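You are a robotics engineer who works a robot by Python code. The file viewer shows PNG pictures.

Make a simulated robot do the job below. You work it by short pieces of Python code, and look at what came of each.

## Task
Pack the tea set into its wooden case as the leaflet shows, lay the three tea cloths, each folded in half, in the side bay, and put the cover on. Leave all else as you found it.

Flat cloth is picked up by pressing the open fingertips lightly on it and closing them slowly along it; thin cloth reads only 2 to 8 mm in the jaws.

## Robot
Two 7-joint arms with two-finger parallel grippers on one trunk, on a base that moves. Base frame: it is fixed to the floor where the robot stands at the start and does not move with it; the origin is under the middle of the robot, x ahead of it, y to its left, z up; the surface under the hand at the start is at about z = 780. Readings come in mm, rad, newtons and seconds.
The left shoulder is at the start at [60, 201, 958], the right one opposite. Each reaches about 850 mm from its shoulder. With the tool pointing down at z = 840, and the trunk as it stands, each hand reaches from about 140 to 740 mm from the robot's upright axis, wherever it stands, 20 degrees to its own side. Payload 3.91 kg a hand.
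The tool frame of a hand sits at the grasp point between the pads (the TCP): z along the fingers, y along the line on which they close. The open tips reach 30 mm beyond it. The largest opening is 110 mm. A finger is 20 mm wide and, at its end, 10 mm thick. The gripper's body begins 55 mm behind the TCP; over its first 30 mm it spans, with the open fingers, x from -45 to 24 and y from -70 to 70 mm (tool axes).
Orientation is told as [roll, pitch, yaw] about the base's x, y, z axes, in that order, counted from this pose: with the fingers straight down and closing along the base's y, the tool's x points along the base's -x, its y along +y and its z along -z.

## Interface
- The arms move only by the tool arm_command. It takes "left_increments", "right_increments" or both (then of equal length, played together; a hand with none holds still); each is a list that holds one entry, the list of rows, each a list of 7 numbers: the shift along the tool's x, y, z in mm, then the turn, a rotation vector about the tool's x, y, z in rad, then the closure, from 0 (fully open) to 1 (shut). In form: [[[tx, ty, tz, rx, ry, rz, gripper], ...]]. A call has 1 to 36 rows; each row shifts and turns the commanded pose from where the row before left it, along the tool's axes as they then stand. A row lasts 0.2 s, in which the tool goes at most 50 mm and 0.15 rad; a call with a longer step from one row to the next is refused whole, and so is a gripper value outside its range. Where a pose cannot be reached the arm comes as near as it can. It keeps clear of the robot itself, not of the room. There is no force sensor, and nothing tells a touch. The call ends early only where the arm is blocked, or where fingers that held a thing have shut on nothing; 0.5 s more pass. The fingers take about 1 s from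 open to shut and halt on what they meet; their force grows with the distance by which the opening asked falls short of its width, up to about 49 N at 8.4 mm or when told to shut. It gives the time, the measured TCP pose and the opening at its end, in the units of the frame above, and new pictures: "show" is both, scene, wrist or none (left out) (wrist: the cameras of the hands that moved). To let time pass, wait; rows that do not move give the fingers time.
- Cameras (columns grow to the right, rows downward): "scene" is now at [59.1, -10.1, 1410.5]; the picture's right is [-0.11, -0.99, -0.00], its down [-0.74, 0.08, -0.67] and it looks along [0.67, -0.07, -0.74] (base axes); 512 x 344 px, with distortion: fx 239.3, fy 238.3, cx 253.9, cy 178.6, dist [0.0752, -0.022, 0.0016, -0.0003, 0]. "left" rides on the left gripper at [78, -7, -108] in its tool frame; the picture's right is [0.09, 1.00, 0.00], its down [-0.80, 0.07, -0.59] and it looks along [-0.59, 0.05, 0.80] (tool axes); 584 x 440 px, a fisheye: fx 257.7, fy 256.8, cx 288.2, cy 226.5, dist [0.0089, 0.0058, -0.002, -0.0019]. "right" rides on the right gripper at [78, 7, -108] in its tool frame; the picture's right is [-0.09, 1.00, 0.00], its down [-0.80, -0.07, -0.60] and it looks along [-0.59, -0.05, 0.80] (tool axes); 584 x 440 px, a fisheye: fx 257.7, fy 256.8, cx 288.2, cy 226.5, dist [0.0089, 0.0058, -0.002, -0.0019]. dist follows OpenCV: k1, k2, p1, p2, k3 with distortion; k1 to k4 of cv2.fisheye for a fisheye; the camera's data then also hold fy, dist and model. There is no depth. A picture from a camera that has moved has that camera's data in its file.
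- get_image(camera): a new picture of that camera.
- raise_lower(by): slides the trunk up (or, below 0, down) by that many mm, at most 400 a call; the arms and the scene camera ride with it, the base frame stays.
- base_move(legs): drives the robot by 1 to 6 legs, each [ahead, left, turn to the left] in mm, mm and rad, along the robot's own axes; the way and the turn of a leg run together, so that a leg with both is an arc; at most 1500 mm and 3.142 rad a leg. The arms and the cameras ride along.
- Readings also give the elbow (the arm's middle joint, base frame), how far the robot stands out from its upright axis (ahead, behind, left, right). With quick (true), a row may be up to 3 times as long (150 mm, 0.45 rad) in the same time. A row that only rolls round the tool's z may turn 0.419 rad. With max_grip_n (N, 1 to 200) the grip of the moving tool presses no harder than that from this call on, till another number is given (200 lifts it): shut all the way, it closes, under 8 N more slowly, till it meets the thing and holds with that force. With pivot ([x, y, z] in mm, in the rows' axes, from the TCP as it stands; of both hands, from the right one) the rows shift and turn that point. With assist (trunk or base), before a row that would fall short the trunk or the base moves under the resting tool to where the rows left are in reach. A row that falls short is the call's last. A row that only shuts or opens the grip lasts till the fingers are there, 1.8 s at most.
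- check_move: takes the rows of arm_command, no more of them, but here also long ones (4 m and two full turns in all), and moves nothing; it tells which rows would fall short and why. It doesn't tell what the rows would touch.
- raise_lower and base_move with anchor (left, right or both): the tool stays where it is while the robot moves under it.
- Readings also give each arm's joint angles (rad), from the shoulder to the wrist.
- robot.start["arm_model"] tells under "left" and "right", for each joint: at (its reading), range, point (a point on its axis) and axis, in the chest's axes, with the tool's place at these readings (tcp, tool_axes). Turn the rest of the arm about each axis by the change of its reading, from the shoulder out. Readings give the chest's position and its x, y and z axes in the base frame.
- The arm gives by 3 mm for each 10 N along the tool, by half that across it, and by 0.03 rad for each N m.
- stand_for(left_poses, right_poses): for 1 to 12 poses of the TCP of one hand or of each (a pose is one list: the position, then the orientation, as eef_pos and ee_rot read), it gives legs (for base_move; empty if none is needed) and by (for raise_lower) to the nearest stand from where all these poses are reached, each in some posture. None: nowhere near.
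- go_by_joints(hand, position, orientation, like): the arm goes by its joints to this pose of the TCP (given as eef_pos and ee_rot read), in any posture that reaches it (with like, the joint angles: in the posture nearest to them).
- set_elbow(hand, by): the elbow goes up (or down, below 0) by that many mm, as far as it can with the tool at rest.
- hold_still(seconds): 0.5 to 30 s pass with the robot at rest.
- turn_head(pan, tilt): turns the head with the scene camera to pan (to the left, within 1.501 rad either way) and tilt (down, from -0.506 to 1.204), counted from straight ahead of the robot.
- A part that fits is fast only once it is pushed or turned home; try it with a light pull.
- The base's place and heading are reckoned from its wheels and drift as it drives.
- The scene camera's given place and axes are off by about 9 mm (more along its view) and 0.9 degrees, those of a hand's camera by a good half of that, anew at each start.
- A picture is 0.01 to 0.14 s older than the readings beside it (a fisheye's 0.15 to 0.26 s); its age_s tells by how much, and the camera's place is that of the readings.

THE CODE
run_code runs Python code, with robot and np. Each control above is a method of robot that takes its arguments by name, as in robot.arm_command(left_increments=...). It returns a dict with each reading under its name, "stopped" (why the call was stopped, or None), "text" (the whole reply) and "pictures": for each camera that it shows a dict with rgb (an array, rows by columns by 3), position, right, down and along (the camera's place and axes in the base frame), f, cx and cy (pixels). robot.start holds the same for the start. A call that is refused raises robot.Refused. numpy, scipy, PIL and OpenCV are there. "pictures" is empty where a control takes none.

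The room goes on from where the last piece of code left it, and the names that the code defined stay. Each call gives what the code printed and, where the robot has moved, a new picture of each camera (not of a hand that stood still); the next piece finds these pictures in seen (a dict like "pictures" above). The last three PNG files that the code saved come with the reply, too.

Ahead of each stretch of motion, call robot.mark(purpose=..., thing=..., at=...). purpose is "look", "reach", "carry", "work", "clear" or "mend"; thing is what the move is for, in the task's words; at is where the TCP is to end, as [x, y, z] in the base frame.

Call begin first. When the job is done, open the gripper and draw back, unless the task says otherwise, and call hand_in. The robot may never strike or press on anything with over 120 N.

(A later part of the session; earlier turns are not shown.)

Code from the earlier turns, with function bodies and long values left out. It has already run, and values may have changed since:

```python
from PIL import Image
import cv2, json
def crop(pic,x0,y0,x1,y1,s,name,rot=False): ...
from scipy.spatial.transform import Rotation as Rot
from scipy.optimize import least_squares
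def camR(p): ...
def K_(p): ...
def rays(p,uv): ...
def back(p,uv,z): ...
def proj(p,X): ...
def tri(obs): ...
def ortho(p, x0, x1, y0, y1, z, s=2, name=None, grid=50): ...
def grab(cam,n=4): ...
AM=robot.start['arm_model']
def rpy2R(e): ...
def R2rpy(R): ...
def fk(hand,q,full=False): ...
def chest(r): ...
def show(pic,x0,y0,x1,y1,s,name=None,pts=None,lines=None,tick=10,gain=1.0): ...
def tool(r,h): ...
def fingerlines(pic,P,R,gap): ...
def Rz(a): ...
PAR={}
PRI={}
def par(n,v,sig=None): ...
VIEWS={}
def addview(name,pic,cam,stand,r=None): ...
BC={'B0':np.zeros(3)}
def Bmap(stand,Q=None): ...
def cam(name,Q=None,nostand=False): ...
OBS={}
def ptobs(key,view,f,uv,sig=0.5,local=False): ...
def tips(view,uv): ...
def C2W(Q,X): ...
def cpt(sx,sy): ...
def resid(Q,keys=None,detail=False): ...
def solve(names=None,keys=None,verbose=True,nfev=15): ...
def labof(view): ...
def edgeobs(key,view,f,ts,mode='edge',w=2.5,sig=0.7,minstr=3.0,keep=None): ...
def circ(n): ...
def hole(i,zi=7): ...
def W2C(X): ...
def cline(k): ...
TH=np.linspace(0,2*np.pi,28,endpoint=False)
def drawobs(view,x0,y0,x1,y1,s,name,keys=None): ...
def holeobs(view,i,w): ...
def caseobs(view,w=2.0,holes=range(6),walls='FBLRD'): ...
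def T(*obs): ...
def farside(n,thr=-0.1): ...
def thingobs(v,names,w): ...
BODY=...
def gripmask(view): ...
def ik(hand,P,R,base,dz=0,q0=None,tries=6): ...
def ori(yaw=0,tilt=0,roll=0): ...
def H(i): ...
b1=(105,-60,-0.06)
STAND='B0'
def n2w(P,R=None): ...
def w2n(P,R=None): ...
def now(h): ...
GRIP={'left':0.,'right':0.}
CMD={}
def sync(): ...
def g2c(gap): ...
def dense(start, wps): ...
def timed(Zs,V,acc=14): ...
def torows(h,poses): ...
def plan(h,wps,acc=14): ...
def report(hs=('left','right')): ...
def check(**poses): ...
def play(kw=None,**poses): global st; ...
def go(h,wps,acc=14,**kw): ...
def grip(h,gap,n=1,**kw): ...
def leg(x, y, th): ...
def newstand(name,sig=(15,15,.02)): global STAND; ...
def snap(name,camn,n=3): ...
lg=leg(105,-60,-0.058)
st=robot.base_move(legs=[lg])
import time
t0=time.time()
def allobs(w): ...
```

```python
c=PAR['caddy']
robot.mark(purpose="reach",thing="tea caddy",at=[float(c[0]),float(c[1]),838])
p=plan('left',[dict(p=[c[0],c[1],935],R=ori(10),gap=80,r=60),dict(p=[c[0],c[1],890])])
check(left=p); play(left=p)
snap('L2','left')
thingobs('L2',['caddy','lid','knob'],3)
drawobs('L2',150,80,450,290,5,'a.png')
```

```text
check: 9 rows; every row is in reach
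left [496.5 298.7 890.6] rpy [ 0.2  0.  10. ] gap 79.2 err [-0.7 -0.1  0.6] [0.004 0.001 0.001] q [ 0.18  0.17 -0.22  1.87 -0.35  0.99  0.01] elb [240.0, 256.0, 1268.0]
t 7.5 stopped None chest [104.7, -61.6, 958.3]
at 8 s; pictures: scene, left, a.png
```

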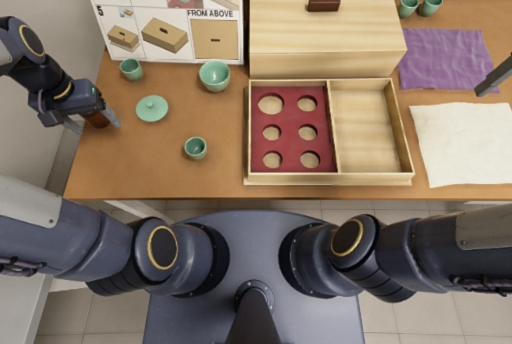

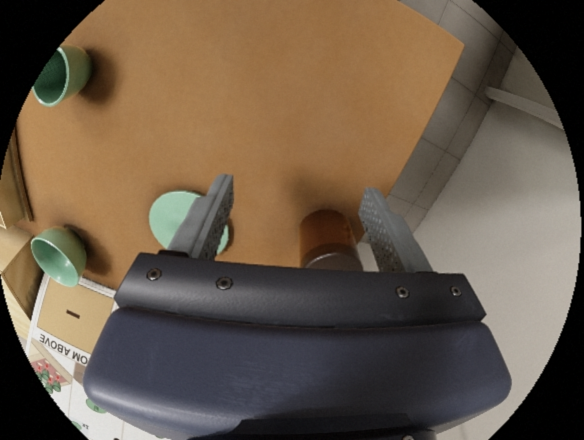

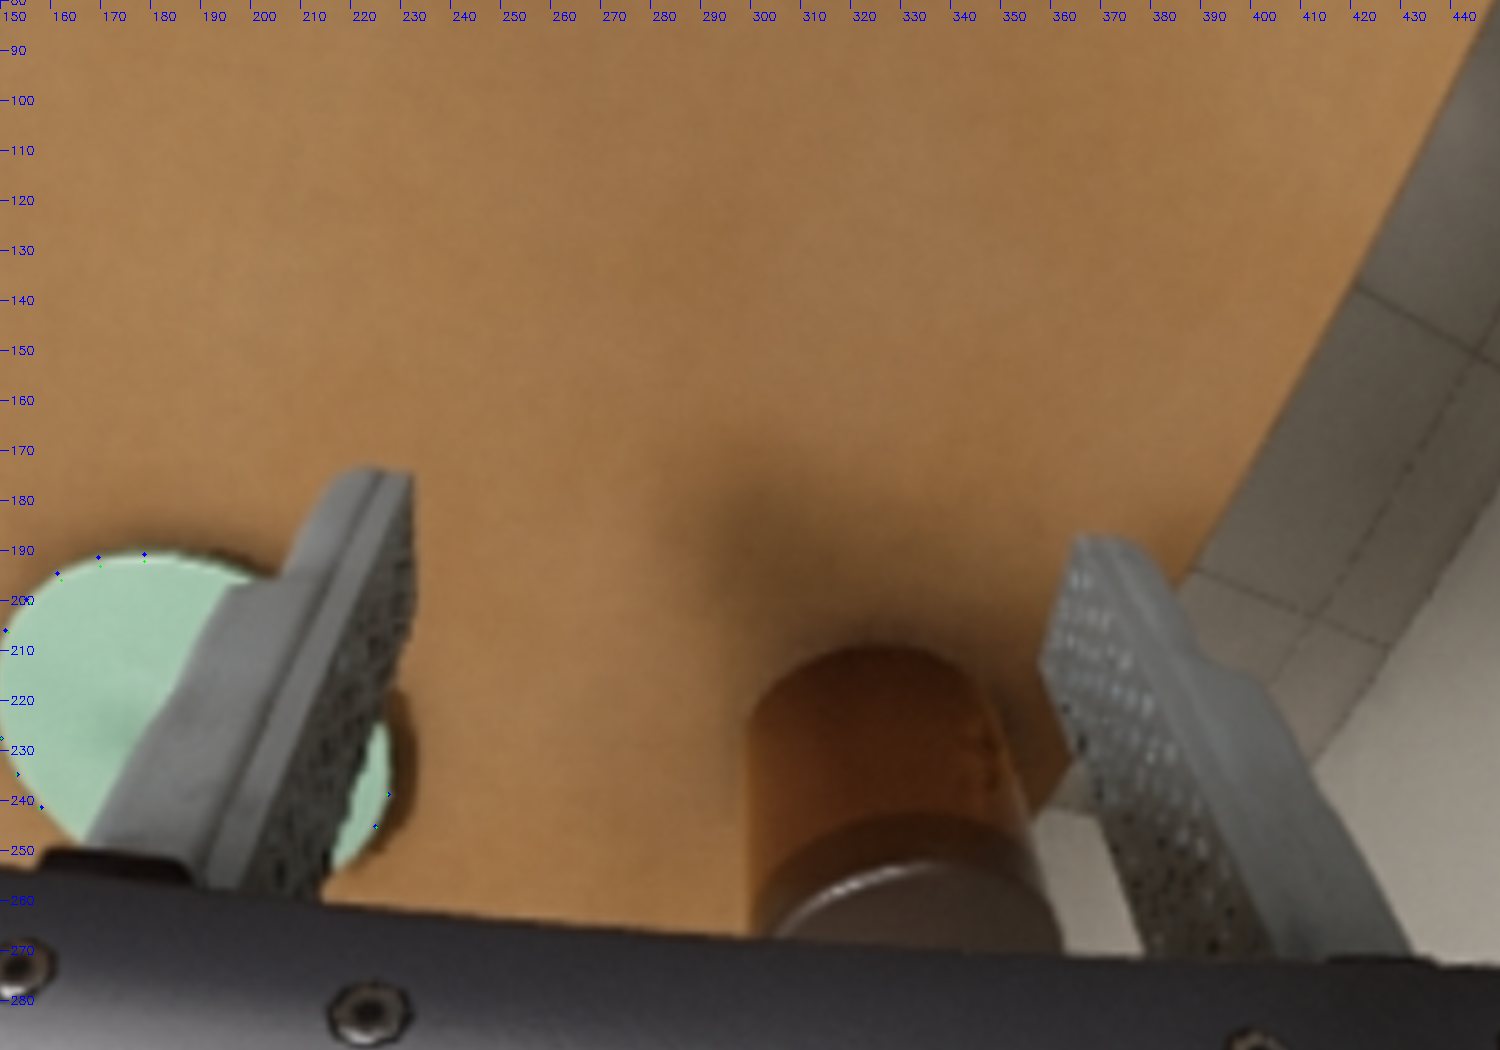

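```python
snap('S4','scene')
def cyl(c,x,y,r,zs): return [proj(c,np.stack([x+r*np.cos(np.linspace(0,6.283,50)),y+r*np.sin(np.linspace(0,6.283,50)),np.full(50,z)],1)) for z in zs]
c=PAR['caddy']
a=show(cam('S3'),50,70,180,180,6,lines=cyl(cam('S3'),c[0],c[1],27.5,[780,844])); b=show(cam('S4'),50,70,180,180,6,lines=cyl(cam('S4'),c[0],c[1],27.5,[780,844]))
Image.fromarray(np.hstack([a,b])).save('a.png')
show(cam('L2'),150,80,450,290,5,'b.png',lines=cyl(cam('L2'),c[0],c[1],27.5,[780,844]))
print(back(cam('L2'),[(300,224),(310,212.5),(325,209),(340,212.5),(348,220)],780))
```

```text
[[572.35872757 326.19235875 780.        ]
 [555.89079957 331.71274885 780.        ]
 [547.72499076 344.95699606 780.        ]
 [547.40224761 361.33225715 780.        ]
 [553.77004858 373.15049568 780.        ]]
at 8 s; pictures: a.png, b.png
```

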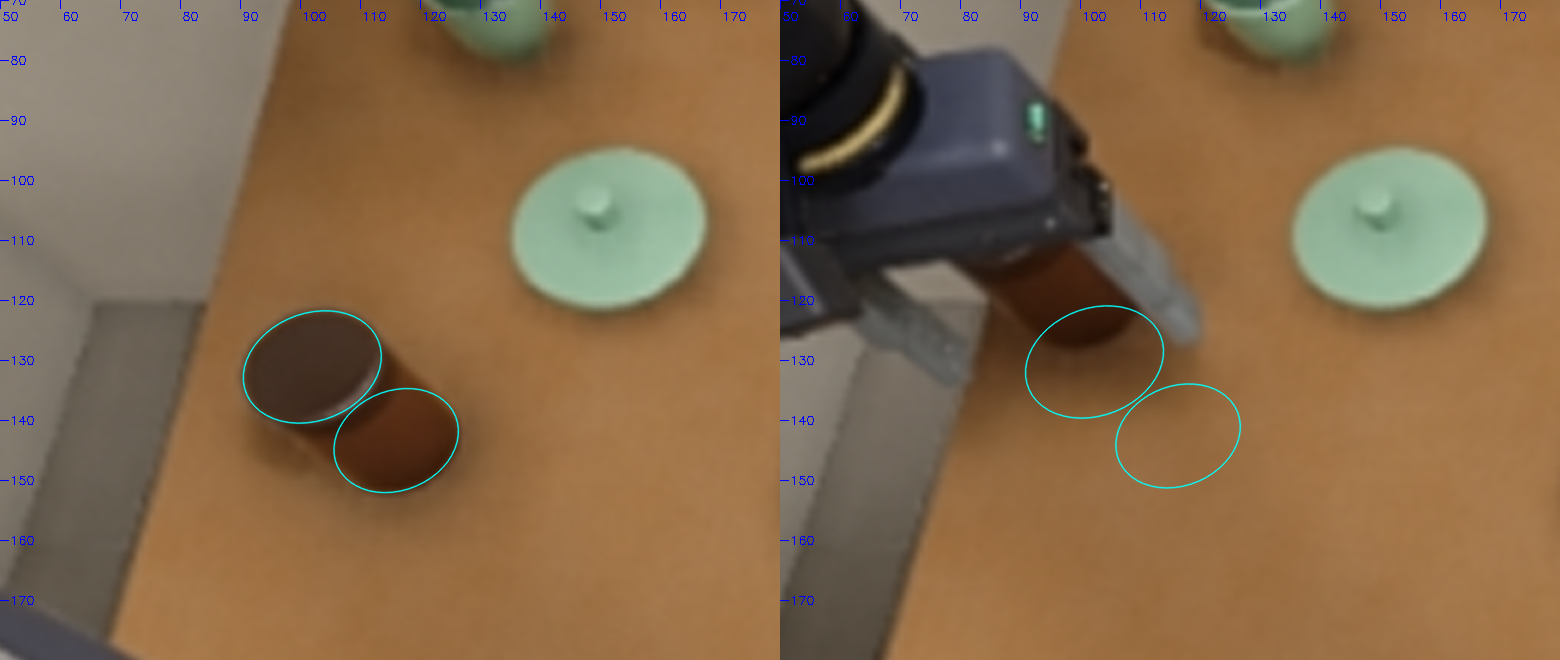

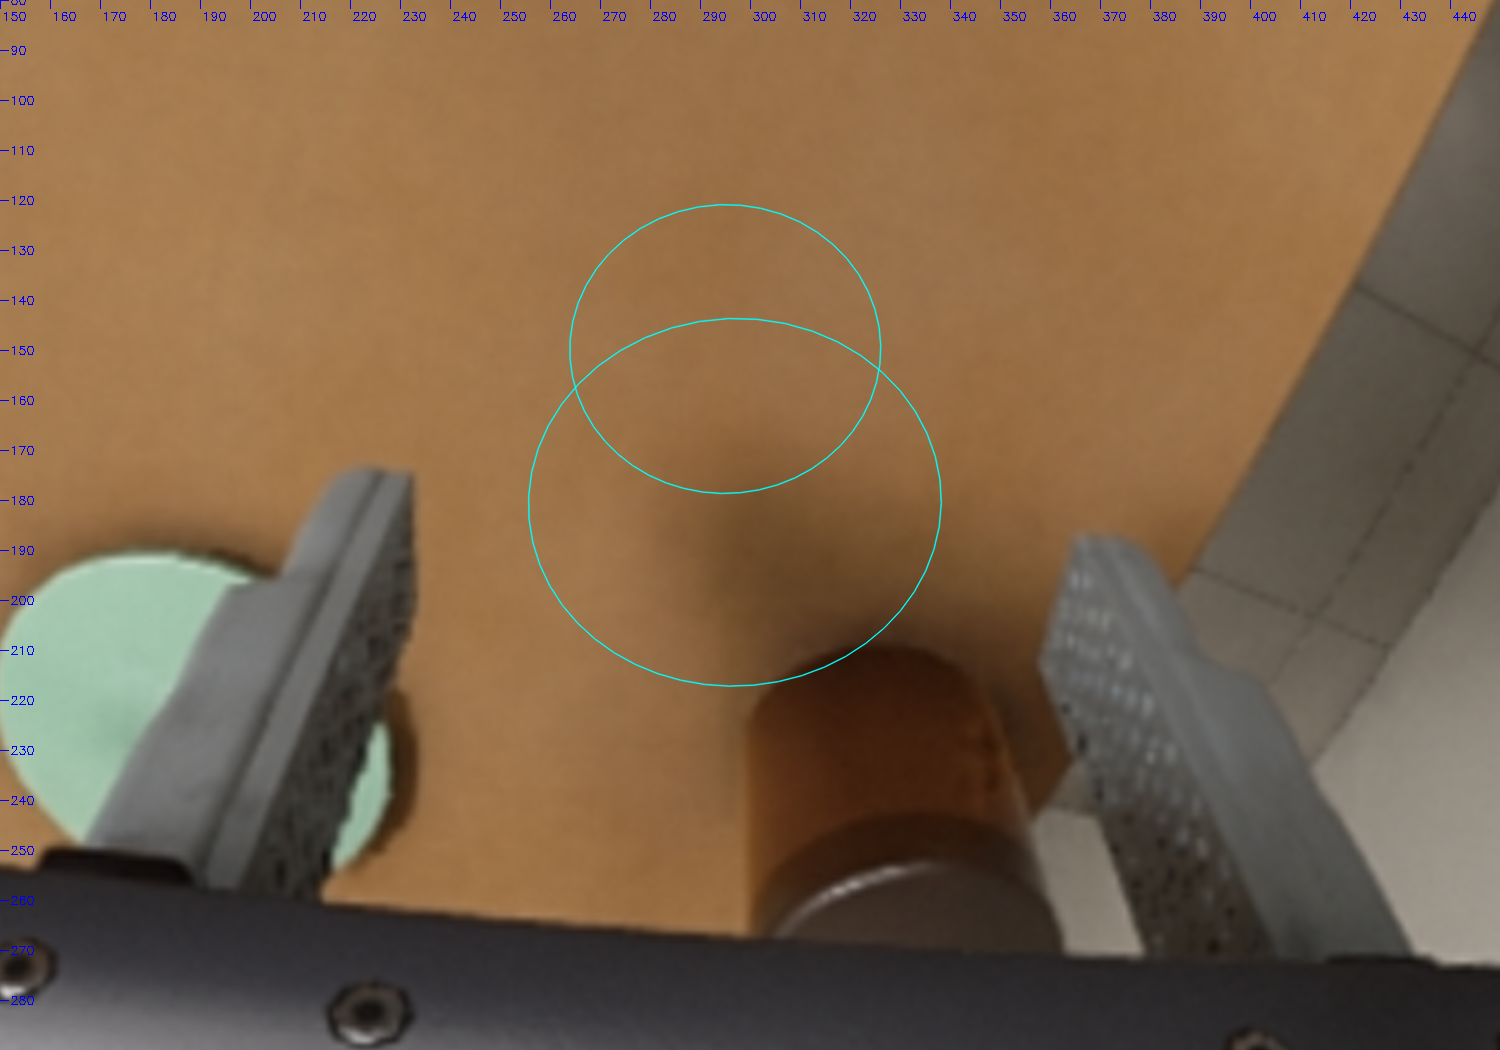

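```python
OBS.pop('L2caddy',None)
def nearside(n,thr=0.2):
    f=farside(n,-thr); return lambda uv,X,c:~f(uv,X,c)
par('caddyb',[574,353,780,27],[1e3,1e3,.5,1])
for w in(4,2):
    for v in('L2','S4'): edgeobs(v+'caddyb',v,circ('caddyb'),TH,'-',w,keep=nearside('caddyb',.3))
    solve(['caddyb'],['L2caddyb','S4caddyb'])
c=PAR['caddyb']
robot.mark(purpose="reach",thing="tea caddy",at=[float(c[0]),float(c[1]),838])
go('left',[dict(p=[c[0],c[1],886],R=ori(15))])
snap('L3','left')
show(cam('L3'),150,80,450,290,5,'b.png',lines=cyl(cam('L3'),c[0],c[1],27.5,[780,844]));
```

```text
cost 7.0 n 25
caddyb [572.8 352.8 780.   26.7] +- [0.9 0.6 0.5 0.8]
cost 2.2 n 24
caddyb [573.1 352.9 780.   27. ] +- [0.9 0.6 0.5 0.8]
left [572. 354. 887.] rpy [ 0.   0.1 14.7] gap 79.2 err [-1.2  1.1  1. ] [-0.001  0.002 -0.004] q [ 0.27  0.4  -0.24  1.52 -0.24  1.08 -0.07] elb [311.0, 268.0, 1239.0]
t 9.1 stopped None chest [105.0, -61.4, 958.3]
at 9 s; pictures: scene, left, b.png
```

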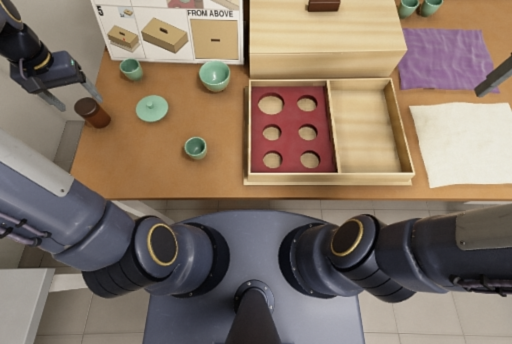

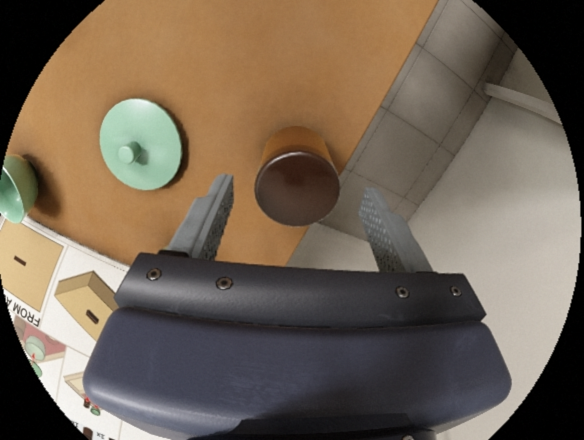

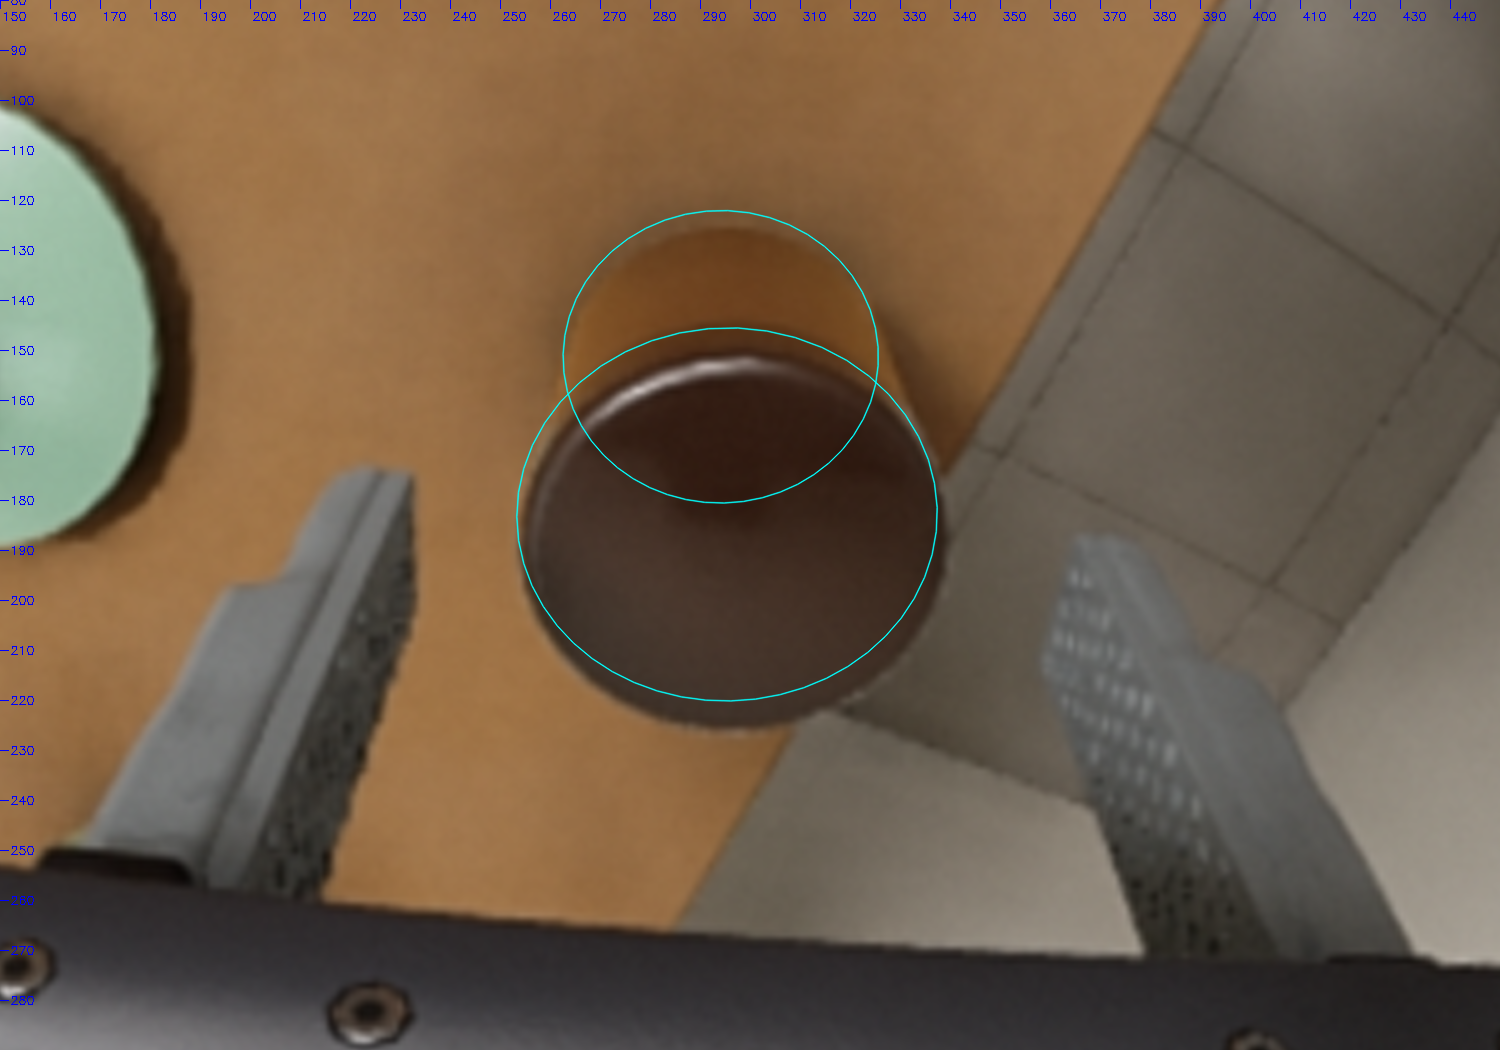

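```python
OBS.pop('L2caddyb');OBS.pop('S4caddyb')
snap('S5','scene')
par('caddy2',[576,354,845,27.5],[1e3,1e3,1.5,1])
for w in(4,2):
    for v in('L3','S5'): edgeobs(v+'caddy2',v,circ('caddy2'),TH,'-',w,keep=farside('caddy2'))
    thingobs('L3',['lid','knob','bowl'],w); thingobs('L2',['lid','cupA','bowl'],w)
    solve(verbose=['caddy2','lid','knob','bowl','m_left','cdim','B1'] if w==2 else False)
c=PAR['caddy2']
show(cam('L3'),80,80,380,290,5,'b.png',lines=cyl(cam('L3'),c[0],c[1],27.5,[780,c[2]])+cyl(cam('L3'),*PAR['lid'][[0,1,3]],[PAR['lid'][2]])+cyl(cam('L3'),*PAR['knob'][[0,1,3]],[PAR['knob'][2]]));
```

```text
cost 112.4 n 2803
m_left [-5.8214  1.0714  3.0662  0.0056  0.0014 -0.0096] +- [0.345 0.472 0.658 0.002 0.002 0.001]
cdim [146.6 202.  826.3   5.  -22.9  10.  786.9 803.5] +- [   0.3    0.3    0.9 1000.     0.4 1000.     0.9    0.9]
lid [608.7 209.6 784.8  46.4] +- [0.9 0.7 1.  0.1]
knob [608.5 209.1 804.8   8. ] +- [1.  0.7 1.2 0.2]
bowl [690.8  17.4 828.3  43.2] +- [1.  0.7 1.  0.2]
B1 [-0.6304 -1.183   0.0001] +- [0.66  0.8   0.001]
caddy2 [575.8 354.2 845.1  28. ] +- [1.2 0.9 1.4 0.3]
at 9 s; pictures: b.png
```

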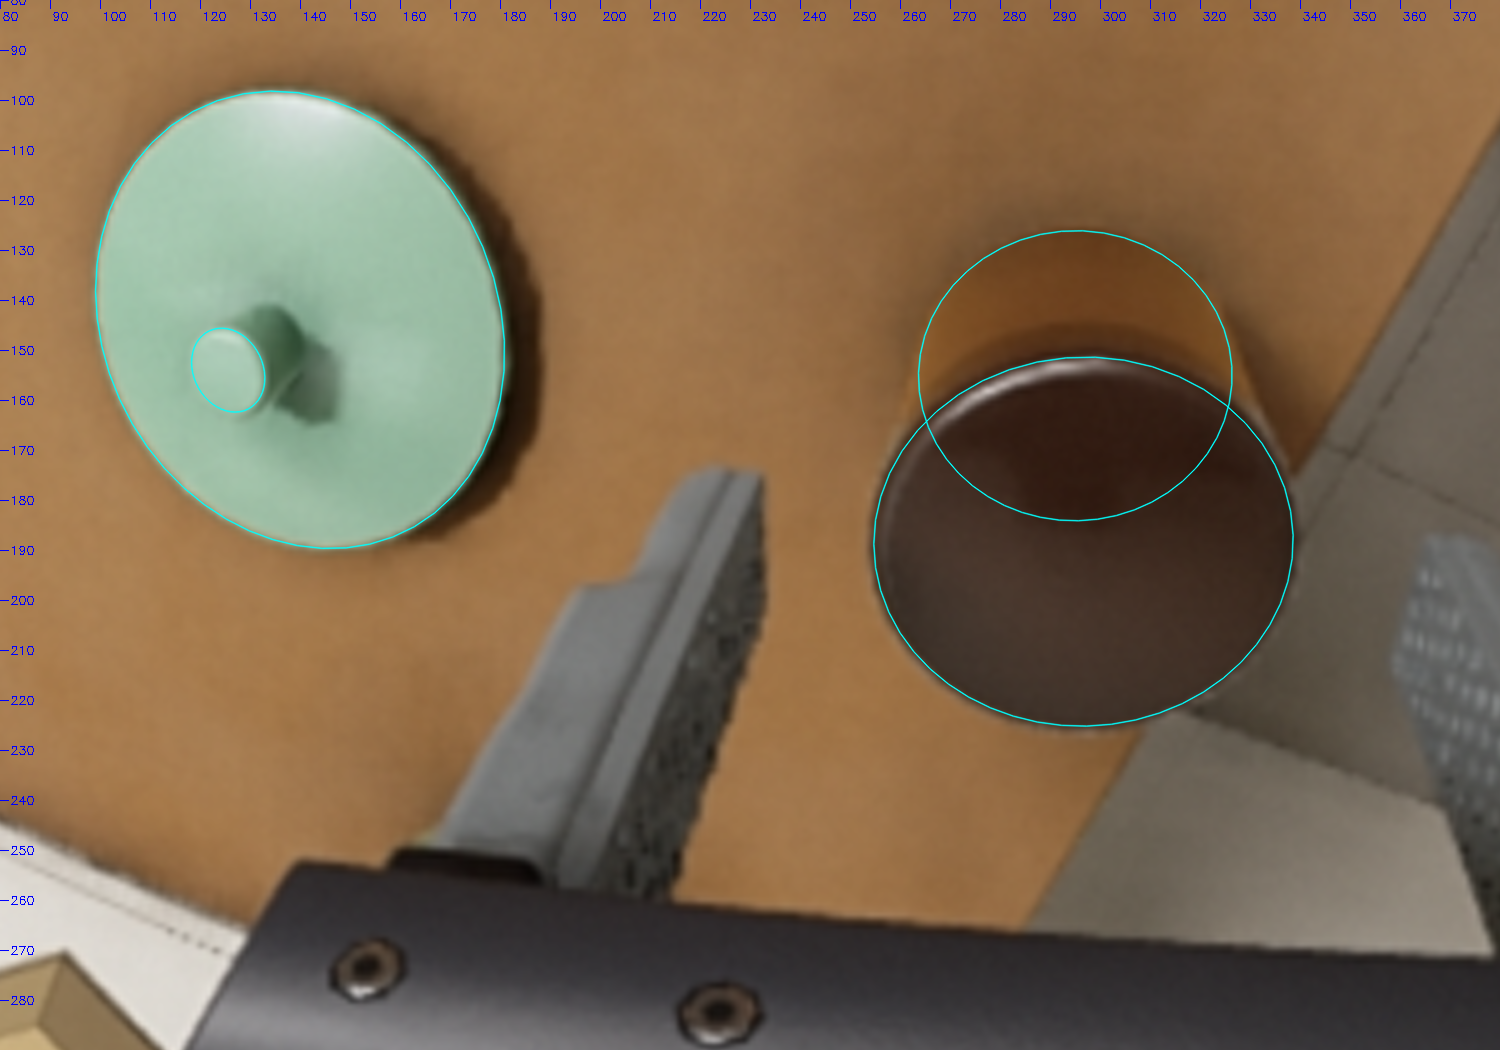

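```python
def err(h): return now(h)[0]-n2w(CMD[h][0])
c=PAR['caddy2']; e=err('left')
go('left',[dict(p=[c[0]-e[0],c[1]-e[1],838],gap=72,v=22)])
grip('left',0,max_grip_n=20)
snap('L4','left')
P,R=now('left')
show(cam('L4'),180,120,420,290,6,'b.png',lines=cyl(cam('L4'),P[0],P[1],27.7,[780,c[2]]));
```

```text
left [575.6 353.3 838.5] rpy [-0.2 -0.1 15.2] gap 72.1 err [-1.4  0.1  0.5] [-0.002 -0.003  0.004] q [ 0.3   0.48 -0.24  1.56 -0.23  0.95 -0.06] elb [333.0, 273.0, 1224.0]
t 10.2 stopped None chest [105.1, -61.4, 958.3]
left [575.8 353.3 839. ] rpy [-0.1  0.  15.2] gap 56.1 err [-1.2  0.1  1. ] [-0.002 -0.001  0.004] q [ 0.3   0.48 -0.24  1.56 -0.23  0.96 -0.06] elb [333.0, 273.0, 1224.0]
t 11.6 stopped None chest [105.0, -61.5, 958.3]
at 12 s; pictures: scene, left, b.png
```

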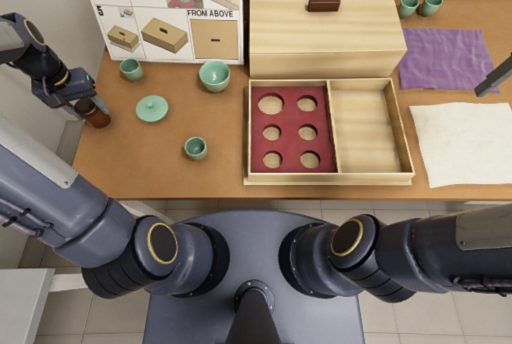

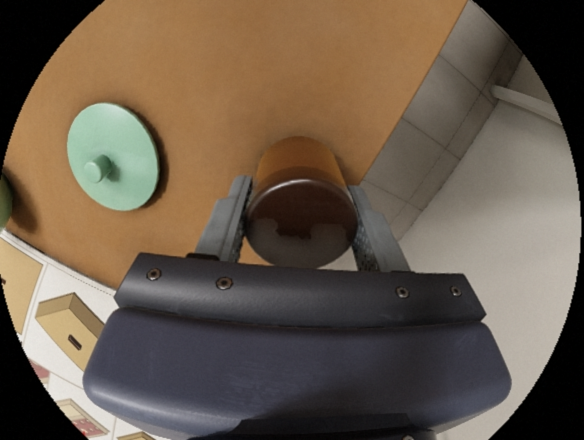

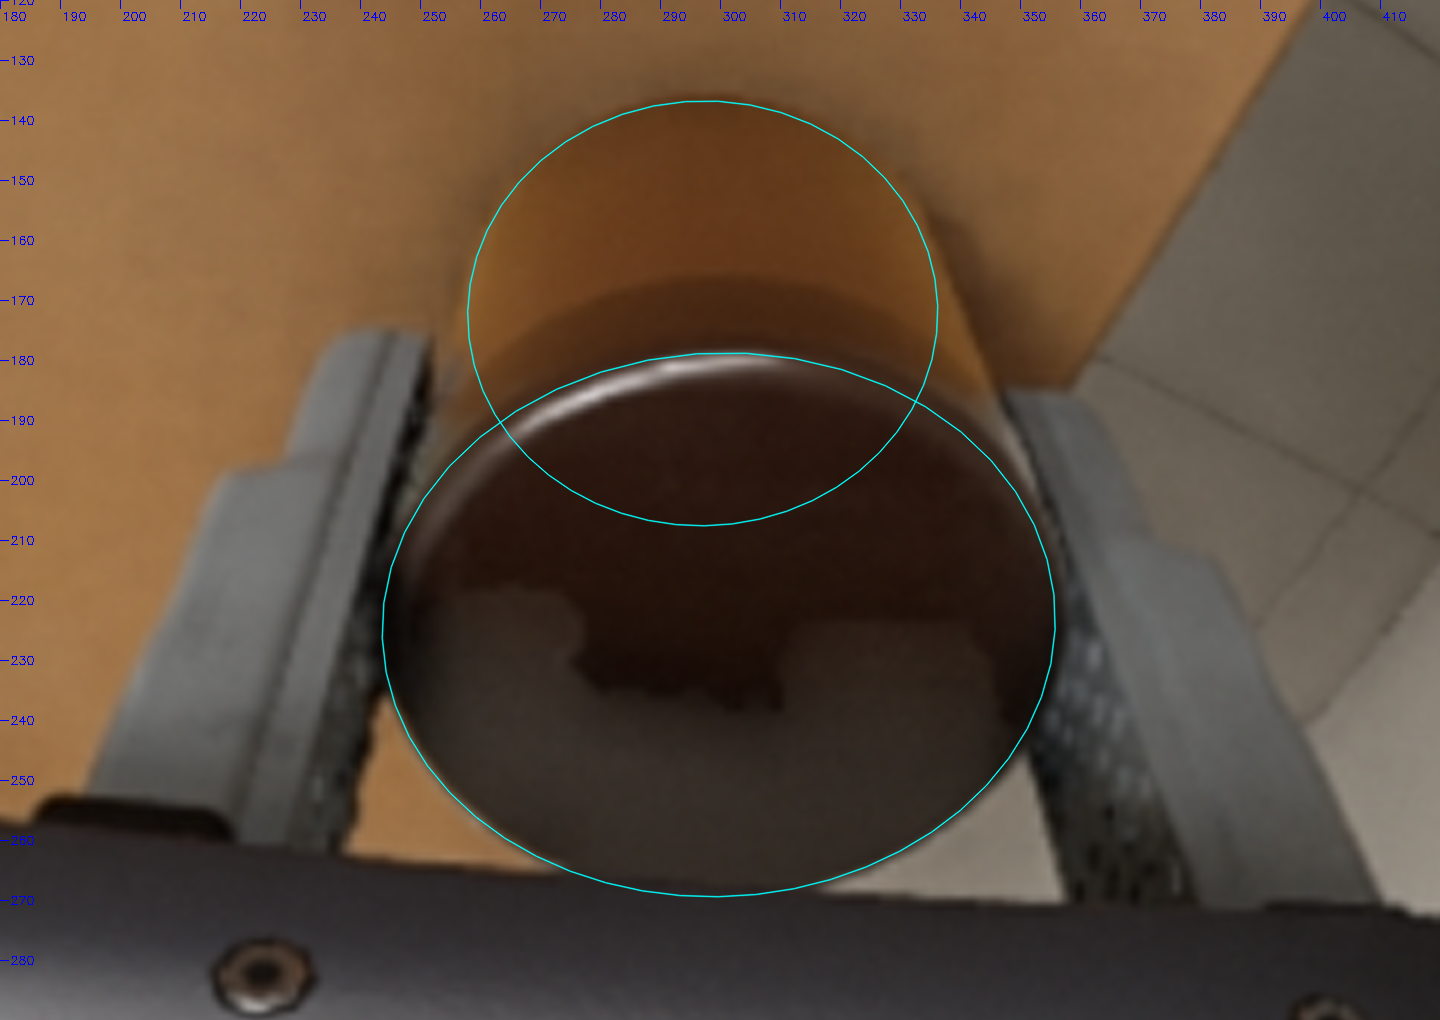

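```python
h=H(1); P,R=now('left')
robot.mark(purpose="carry",thing="tea caddy",at=[float(h[0]),float(h[1]),846])
p=plan('left',[dict(p=[P[0],P[1],920],r=55),dict(p=[h[0],h[1],920],R=ori(-40),r=35),dict(p=[h[0],h[1],873],v=25)])
check(left=p); play(left=p)
snap('L5','left')
P,R=now('left')
def hl(c,i,z): q=H(i); return cyl(c,q[0],q[1],PAR[f'h{i}'][2],[z])
c5=cam('L5')
show(c5,100,0,500,290,3.8,'b.png',lines=cyl(c5,P[0],P[1],27.7,[P[2]-59,P[2]+6])+sum([hl(c5,i,PAR['cdim'][7]) for i in range(6)],[]));
```

```text
check: 19 rows; every row is in reach
left [ 587.3 -247.4  874.2] rpy [ -0.1   0.  -39.8] gap 56.1 err [-0.3 -0.6  1.2] [-0.002  0.001  0.003] q [-0.65  1.12  0.15  0.99 -0.4   1.31  0.25] elb [410.0, 0.0, 1161.0]
t 15.9 stopped None chest [105.3, -62.9, 958.3]
at 16 s; pictures: scene, left, b.png
```

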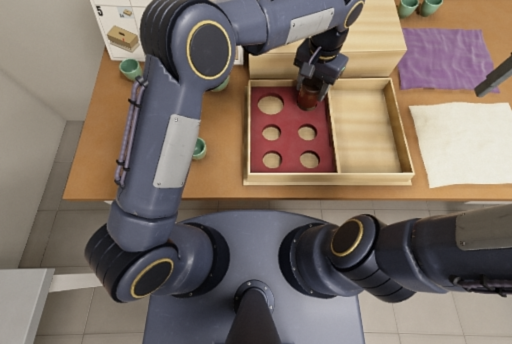

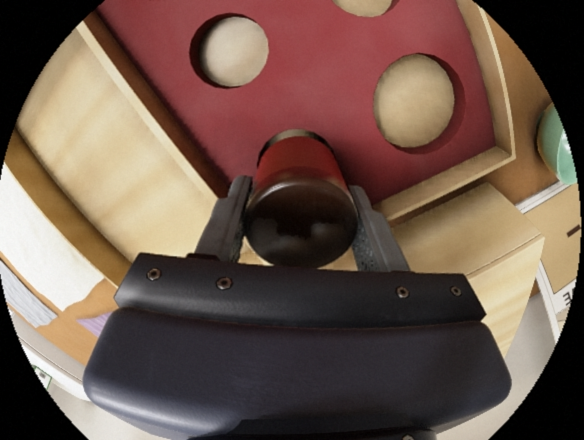

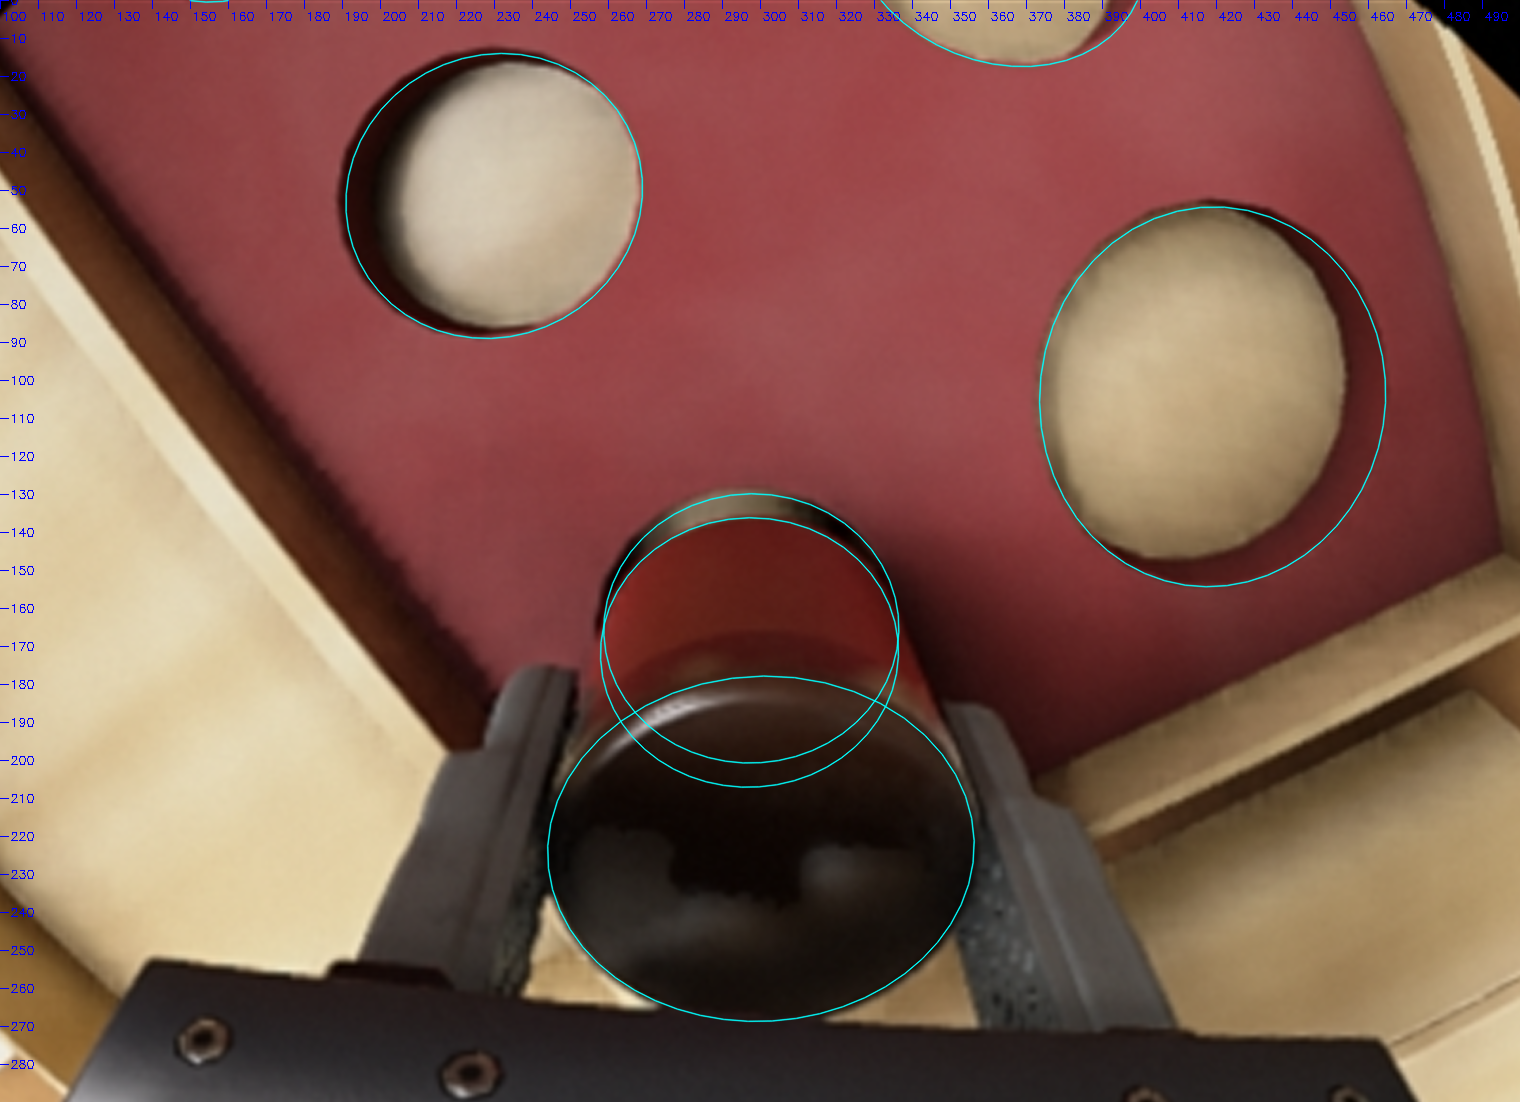

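```python
def toolfix(view):
    v=VIEWS[view]; c0=cam(view,nostand=True); c1=cam(view); Ra,Rb=camR(c0),camR(c1); P,R=v['tool']
    D=Rb@Ra.T; return c1['position']+D@(P-c0['position']),D@R
def keysof(view): return [k for k in OBS if OBS[k]['view']==view]
PRI['v_L5']=(np.zeros(6),np.array([1.2,1.2,1.2,.003,.003,.003]))
for w in(3,2):
    caseobs('L5',w,holes=[0,2,3],walls='')
    holeobs('L5',1,w); OBS.pop('L5h1f',None); OBS.pop('L5h1b',None)
    solve(verbose=['cdim','h0','h1','h3','m_left','B1','case'] if w==2 else False)
Pf,Rf=toolfix('L5'); print(np.round(Pf-now('left')[0],2),np.round(PAR['v_L5'],4),'hole-tool',H(1)-Pf[:2])
c5=cam('L5'); P,R=toolfix('L5')
show(c5,230,110,370,290,7,'b.png',lines=cyl(c5,P[0],P[1],27.7,[P[2]-59])+sum([hl(c5,i,PAR['cdim'][7]) for i in range(6)],[]),gain=1.8);
```

```text
cost 118.9 n 2877
m_left [-5.7686  1.1143  3.1127  0.0059  0.0011 -0.0095] +- [0.32  0.462 0.653 0.002 0.001 0.001]
case [ 500.4287 -277.1571   -0.0587] +- [0.78  0.589 0.002]
cdim [146.5 201.9 826.4   5.  -22.9  10.  787.1 803.7] +- [   0.3    0.3    0.9 1000.     0.4 1000.     0.9    0.8]
h0 [ 85.1 140.3  38.3] +- [0.4 0.3 0.1]
h1 [85.  35.4 29. ] +- [0.4 0.4 0.2]
h3 [-11.8  40.2  26.2] +- [0.3 0.3 0.1]
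B1 [-0.6295 -1.2627  0.0002] +- [0.649 0.777 0.001]
[ 0.55  0.04 -0.94] [ 0.2617 -0.3345  1.0134 -0.0009  0.0006  0.0009] hole-tool [-0.45324965  0.6359859 ]
at 16 s; pictures: b.png
```

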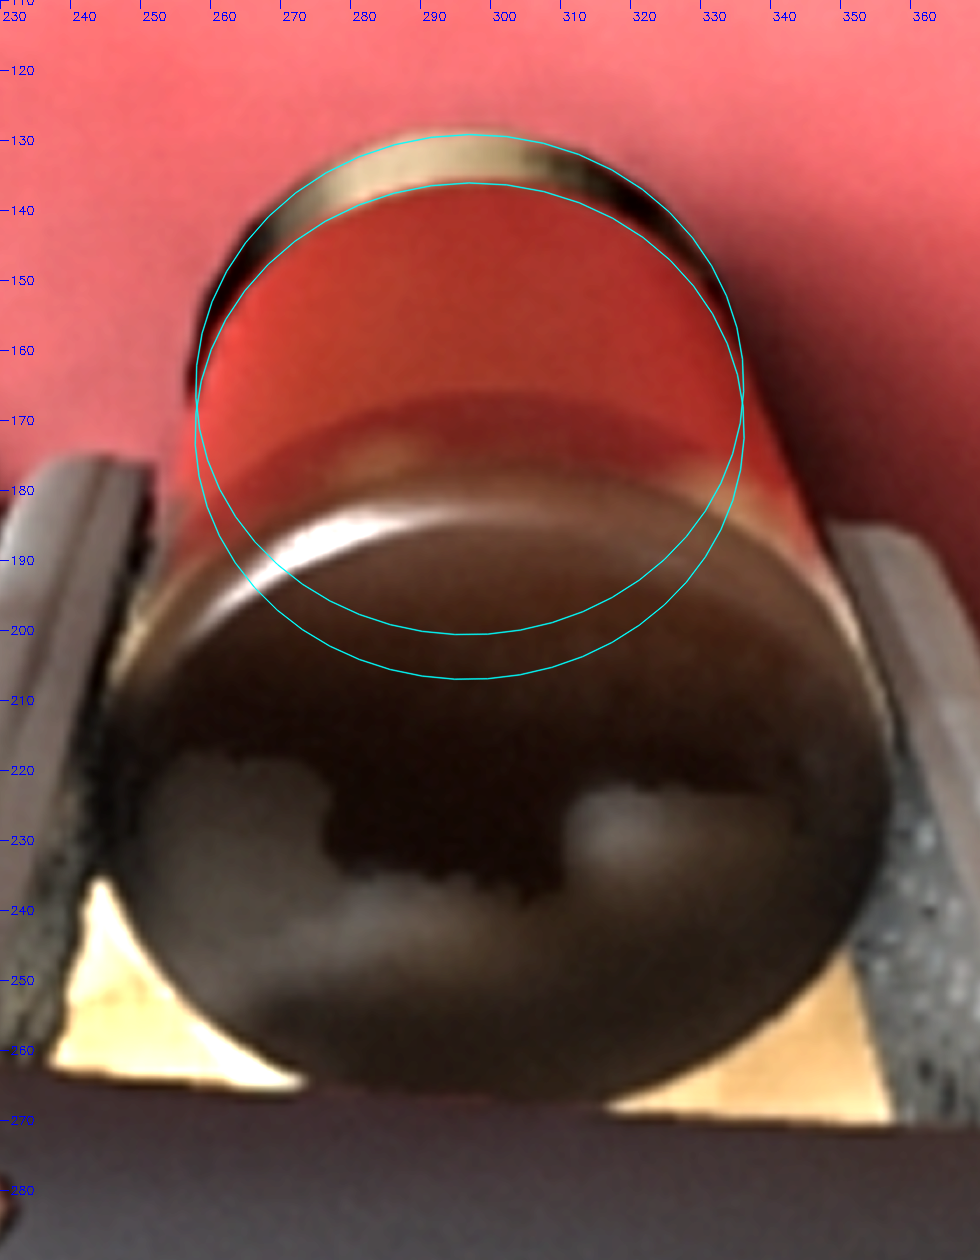

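```python
Pc,Rc=n2w(*CMD['left'])
t=Pc[:2]+[-0.7,0.3]
go('left',[dict(p=[t[0],t[1],866],v=8,r=3),dict(p=[t[0],t[1],845.5],v=7)])
snap('L6','left')
c5=cam('L6'); P,R=now('left')
show(c5,180,110,420,290,6,'b.png',lines=cyl(c5,P[0],P[1],27.7,[P[2]+6])+sum([hl(c5,i,PAR['cdim'][7]) for i in range(6)],[]),gain=1.5);
```

```text
left [ 586.2 -247.2  848.8] rpy [ -0.1   0.  -39.8] gap 56.1 err [-0.7 -0.6  3.3] [-0.002  0.001  0.003] q [-0.64  1.14  0.14  1.02 -0.41  1.25  0.26] elb [415.0, -2.0, 1154.0]
t 17.1 stopped None chest [105.2, -62.8, 958.3]
at 17 s; pictures: scene, left, b.png
```

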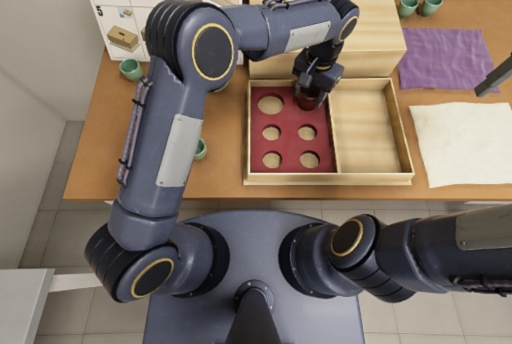

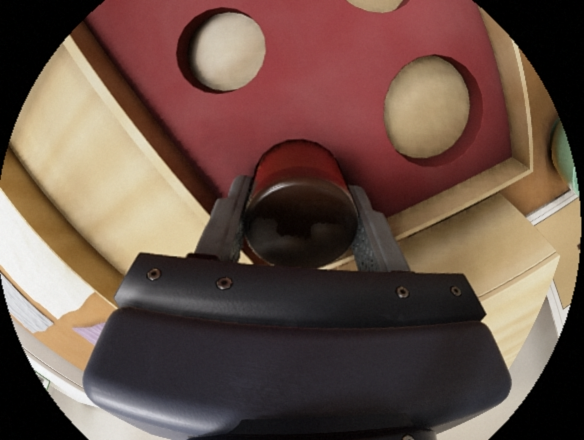

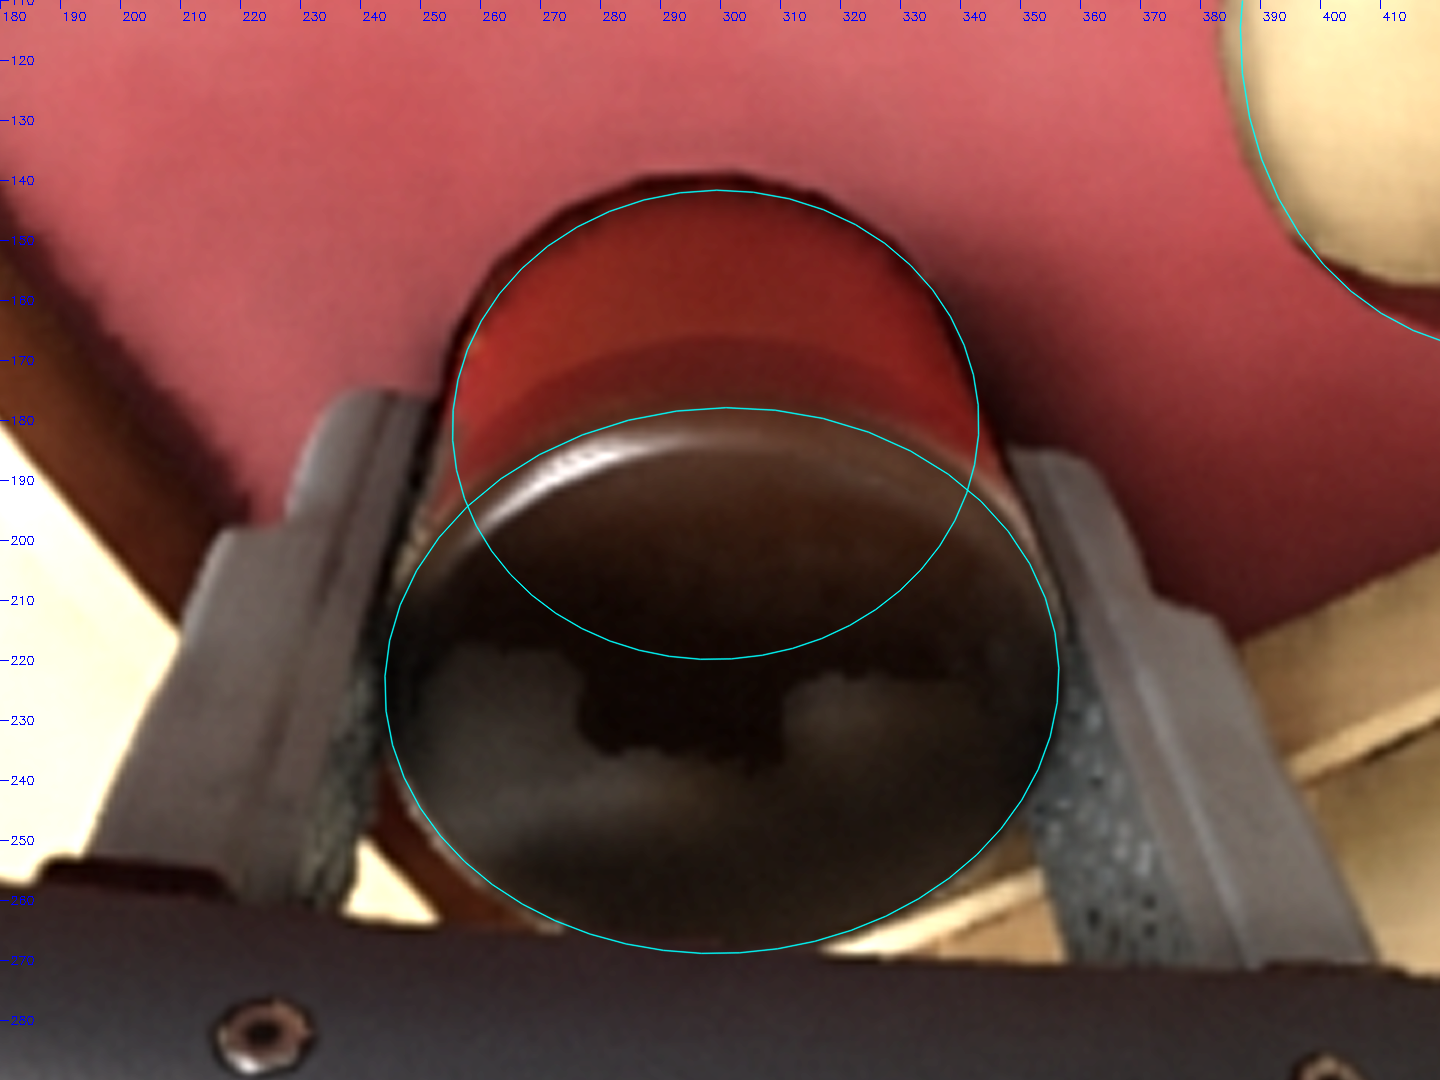

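```python
P,R=n2w(*CMD['left'])
robot.mark(purpose="clear",thing="tea caddy",at=[float(P[0]),float(P[1]),910])
play(left=[(P+[0,0,1.5],R,g2c(72))]*3)
b=PAR['bowl']
robot.mark(purpose="reach",thing="tea bowl",at=[float(b[0]),float(b[1]),842])
go('left',[dict(p=[P[0],P[1],920],r=30),dict(p=[b[0],b[1],920],R=ori(-15),gap=110,r=40),dict(p=[b[0],b[1],875])])
snap('L7','left')
thingobs('L7',['bowl'],3)
c5=cam('L7')
show(c5,180,80,420,290,5,'b.png',lines=cyl(c5,b[0],b[1],b[3],[b[2]]));
```

```text
left [ 586.2 -247.1  847.7] rpy [ -0.1   0.1 -39.8] gap 72.1 err [-0.7 -0.5  0.7] [-0.     0.003  0.003] q [-0.64  1.14  0.14  1.02 -0.41  1.25  0.26] elb [415.0, -3.0, 1153.0]
t 17.8 stopped None chest [105.2, -62.9, 958.2]
left [689.5  17.4 876.1] rpy [ -0.   -0.1 -14.9] gap 108.1 err [-1.2  0.   1.1] [-0.001 -0.002  0.002] q [-0.22  0.84  0.02  1.19 -0.38  1.22  0.18] elb [423.0, 146.0, 1189.0]
t 20.6 stopped None chest [105.4, -62.2, 958.2]
at 21 s; pictures: scene, left, b.png
```

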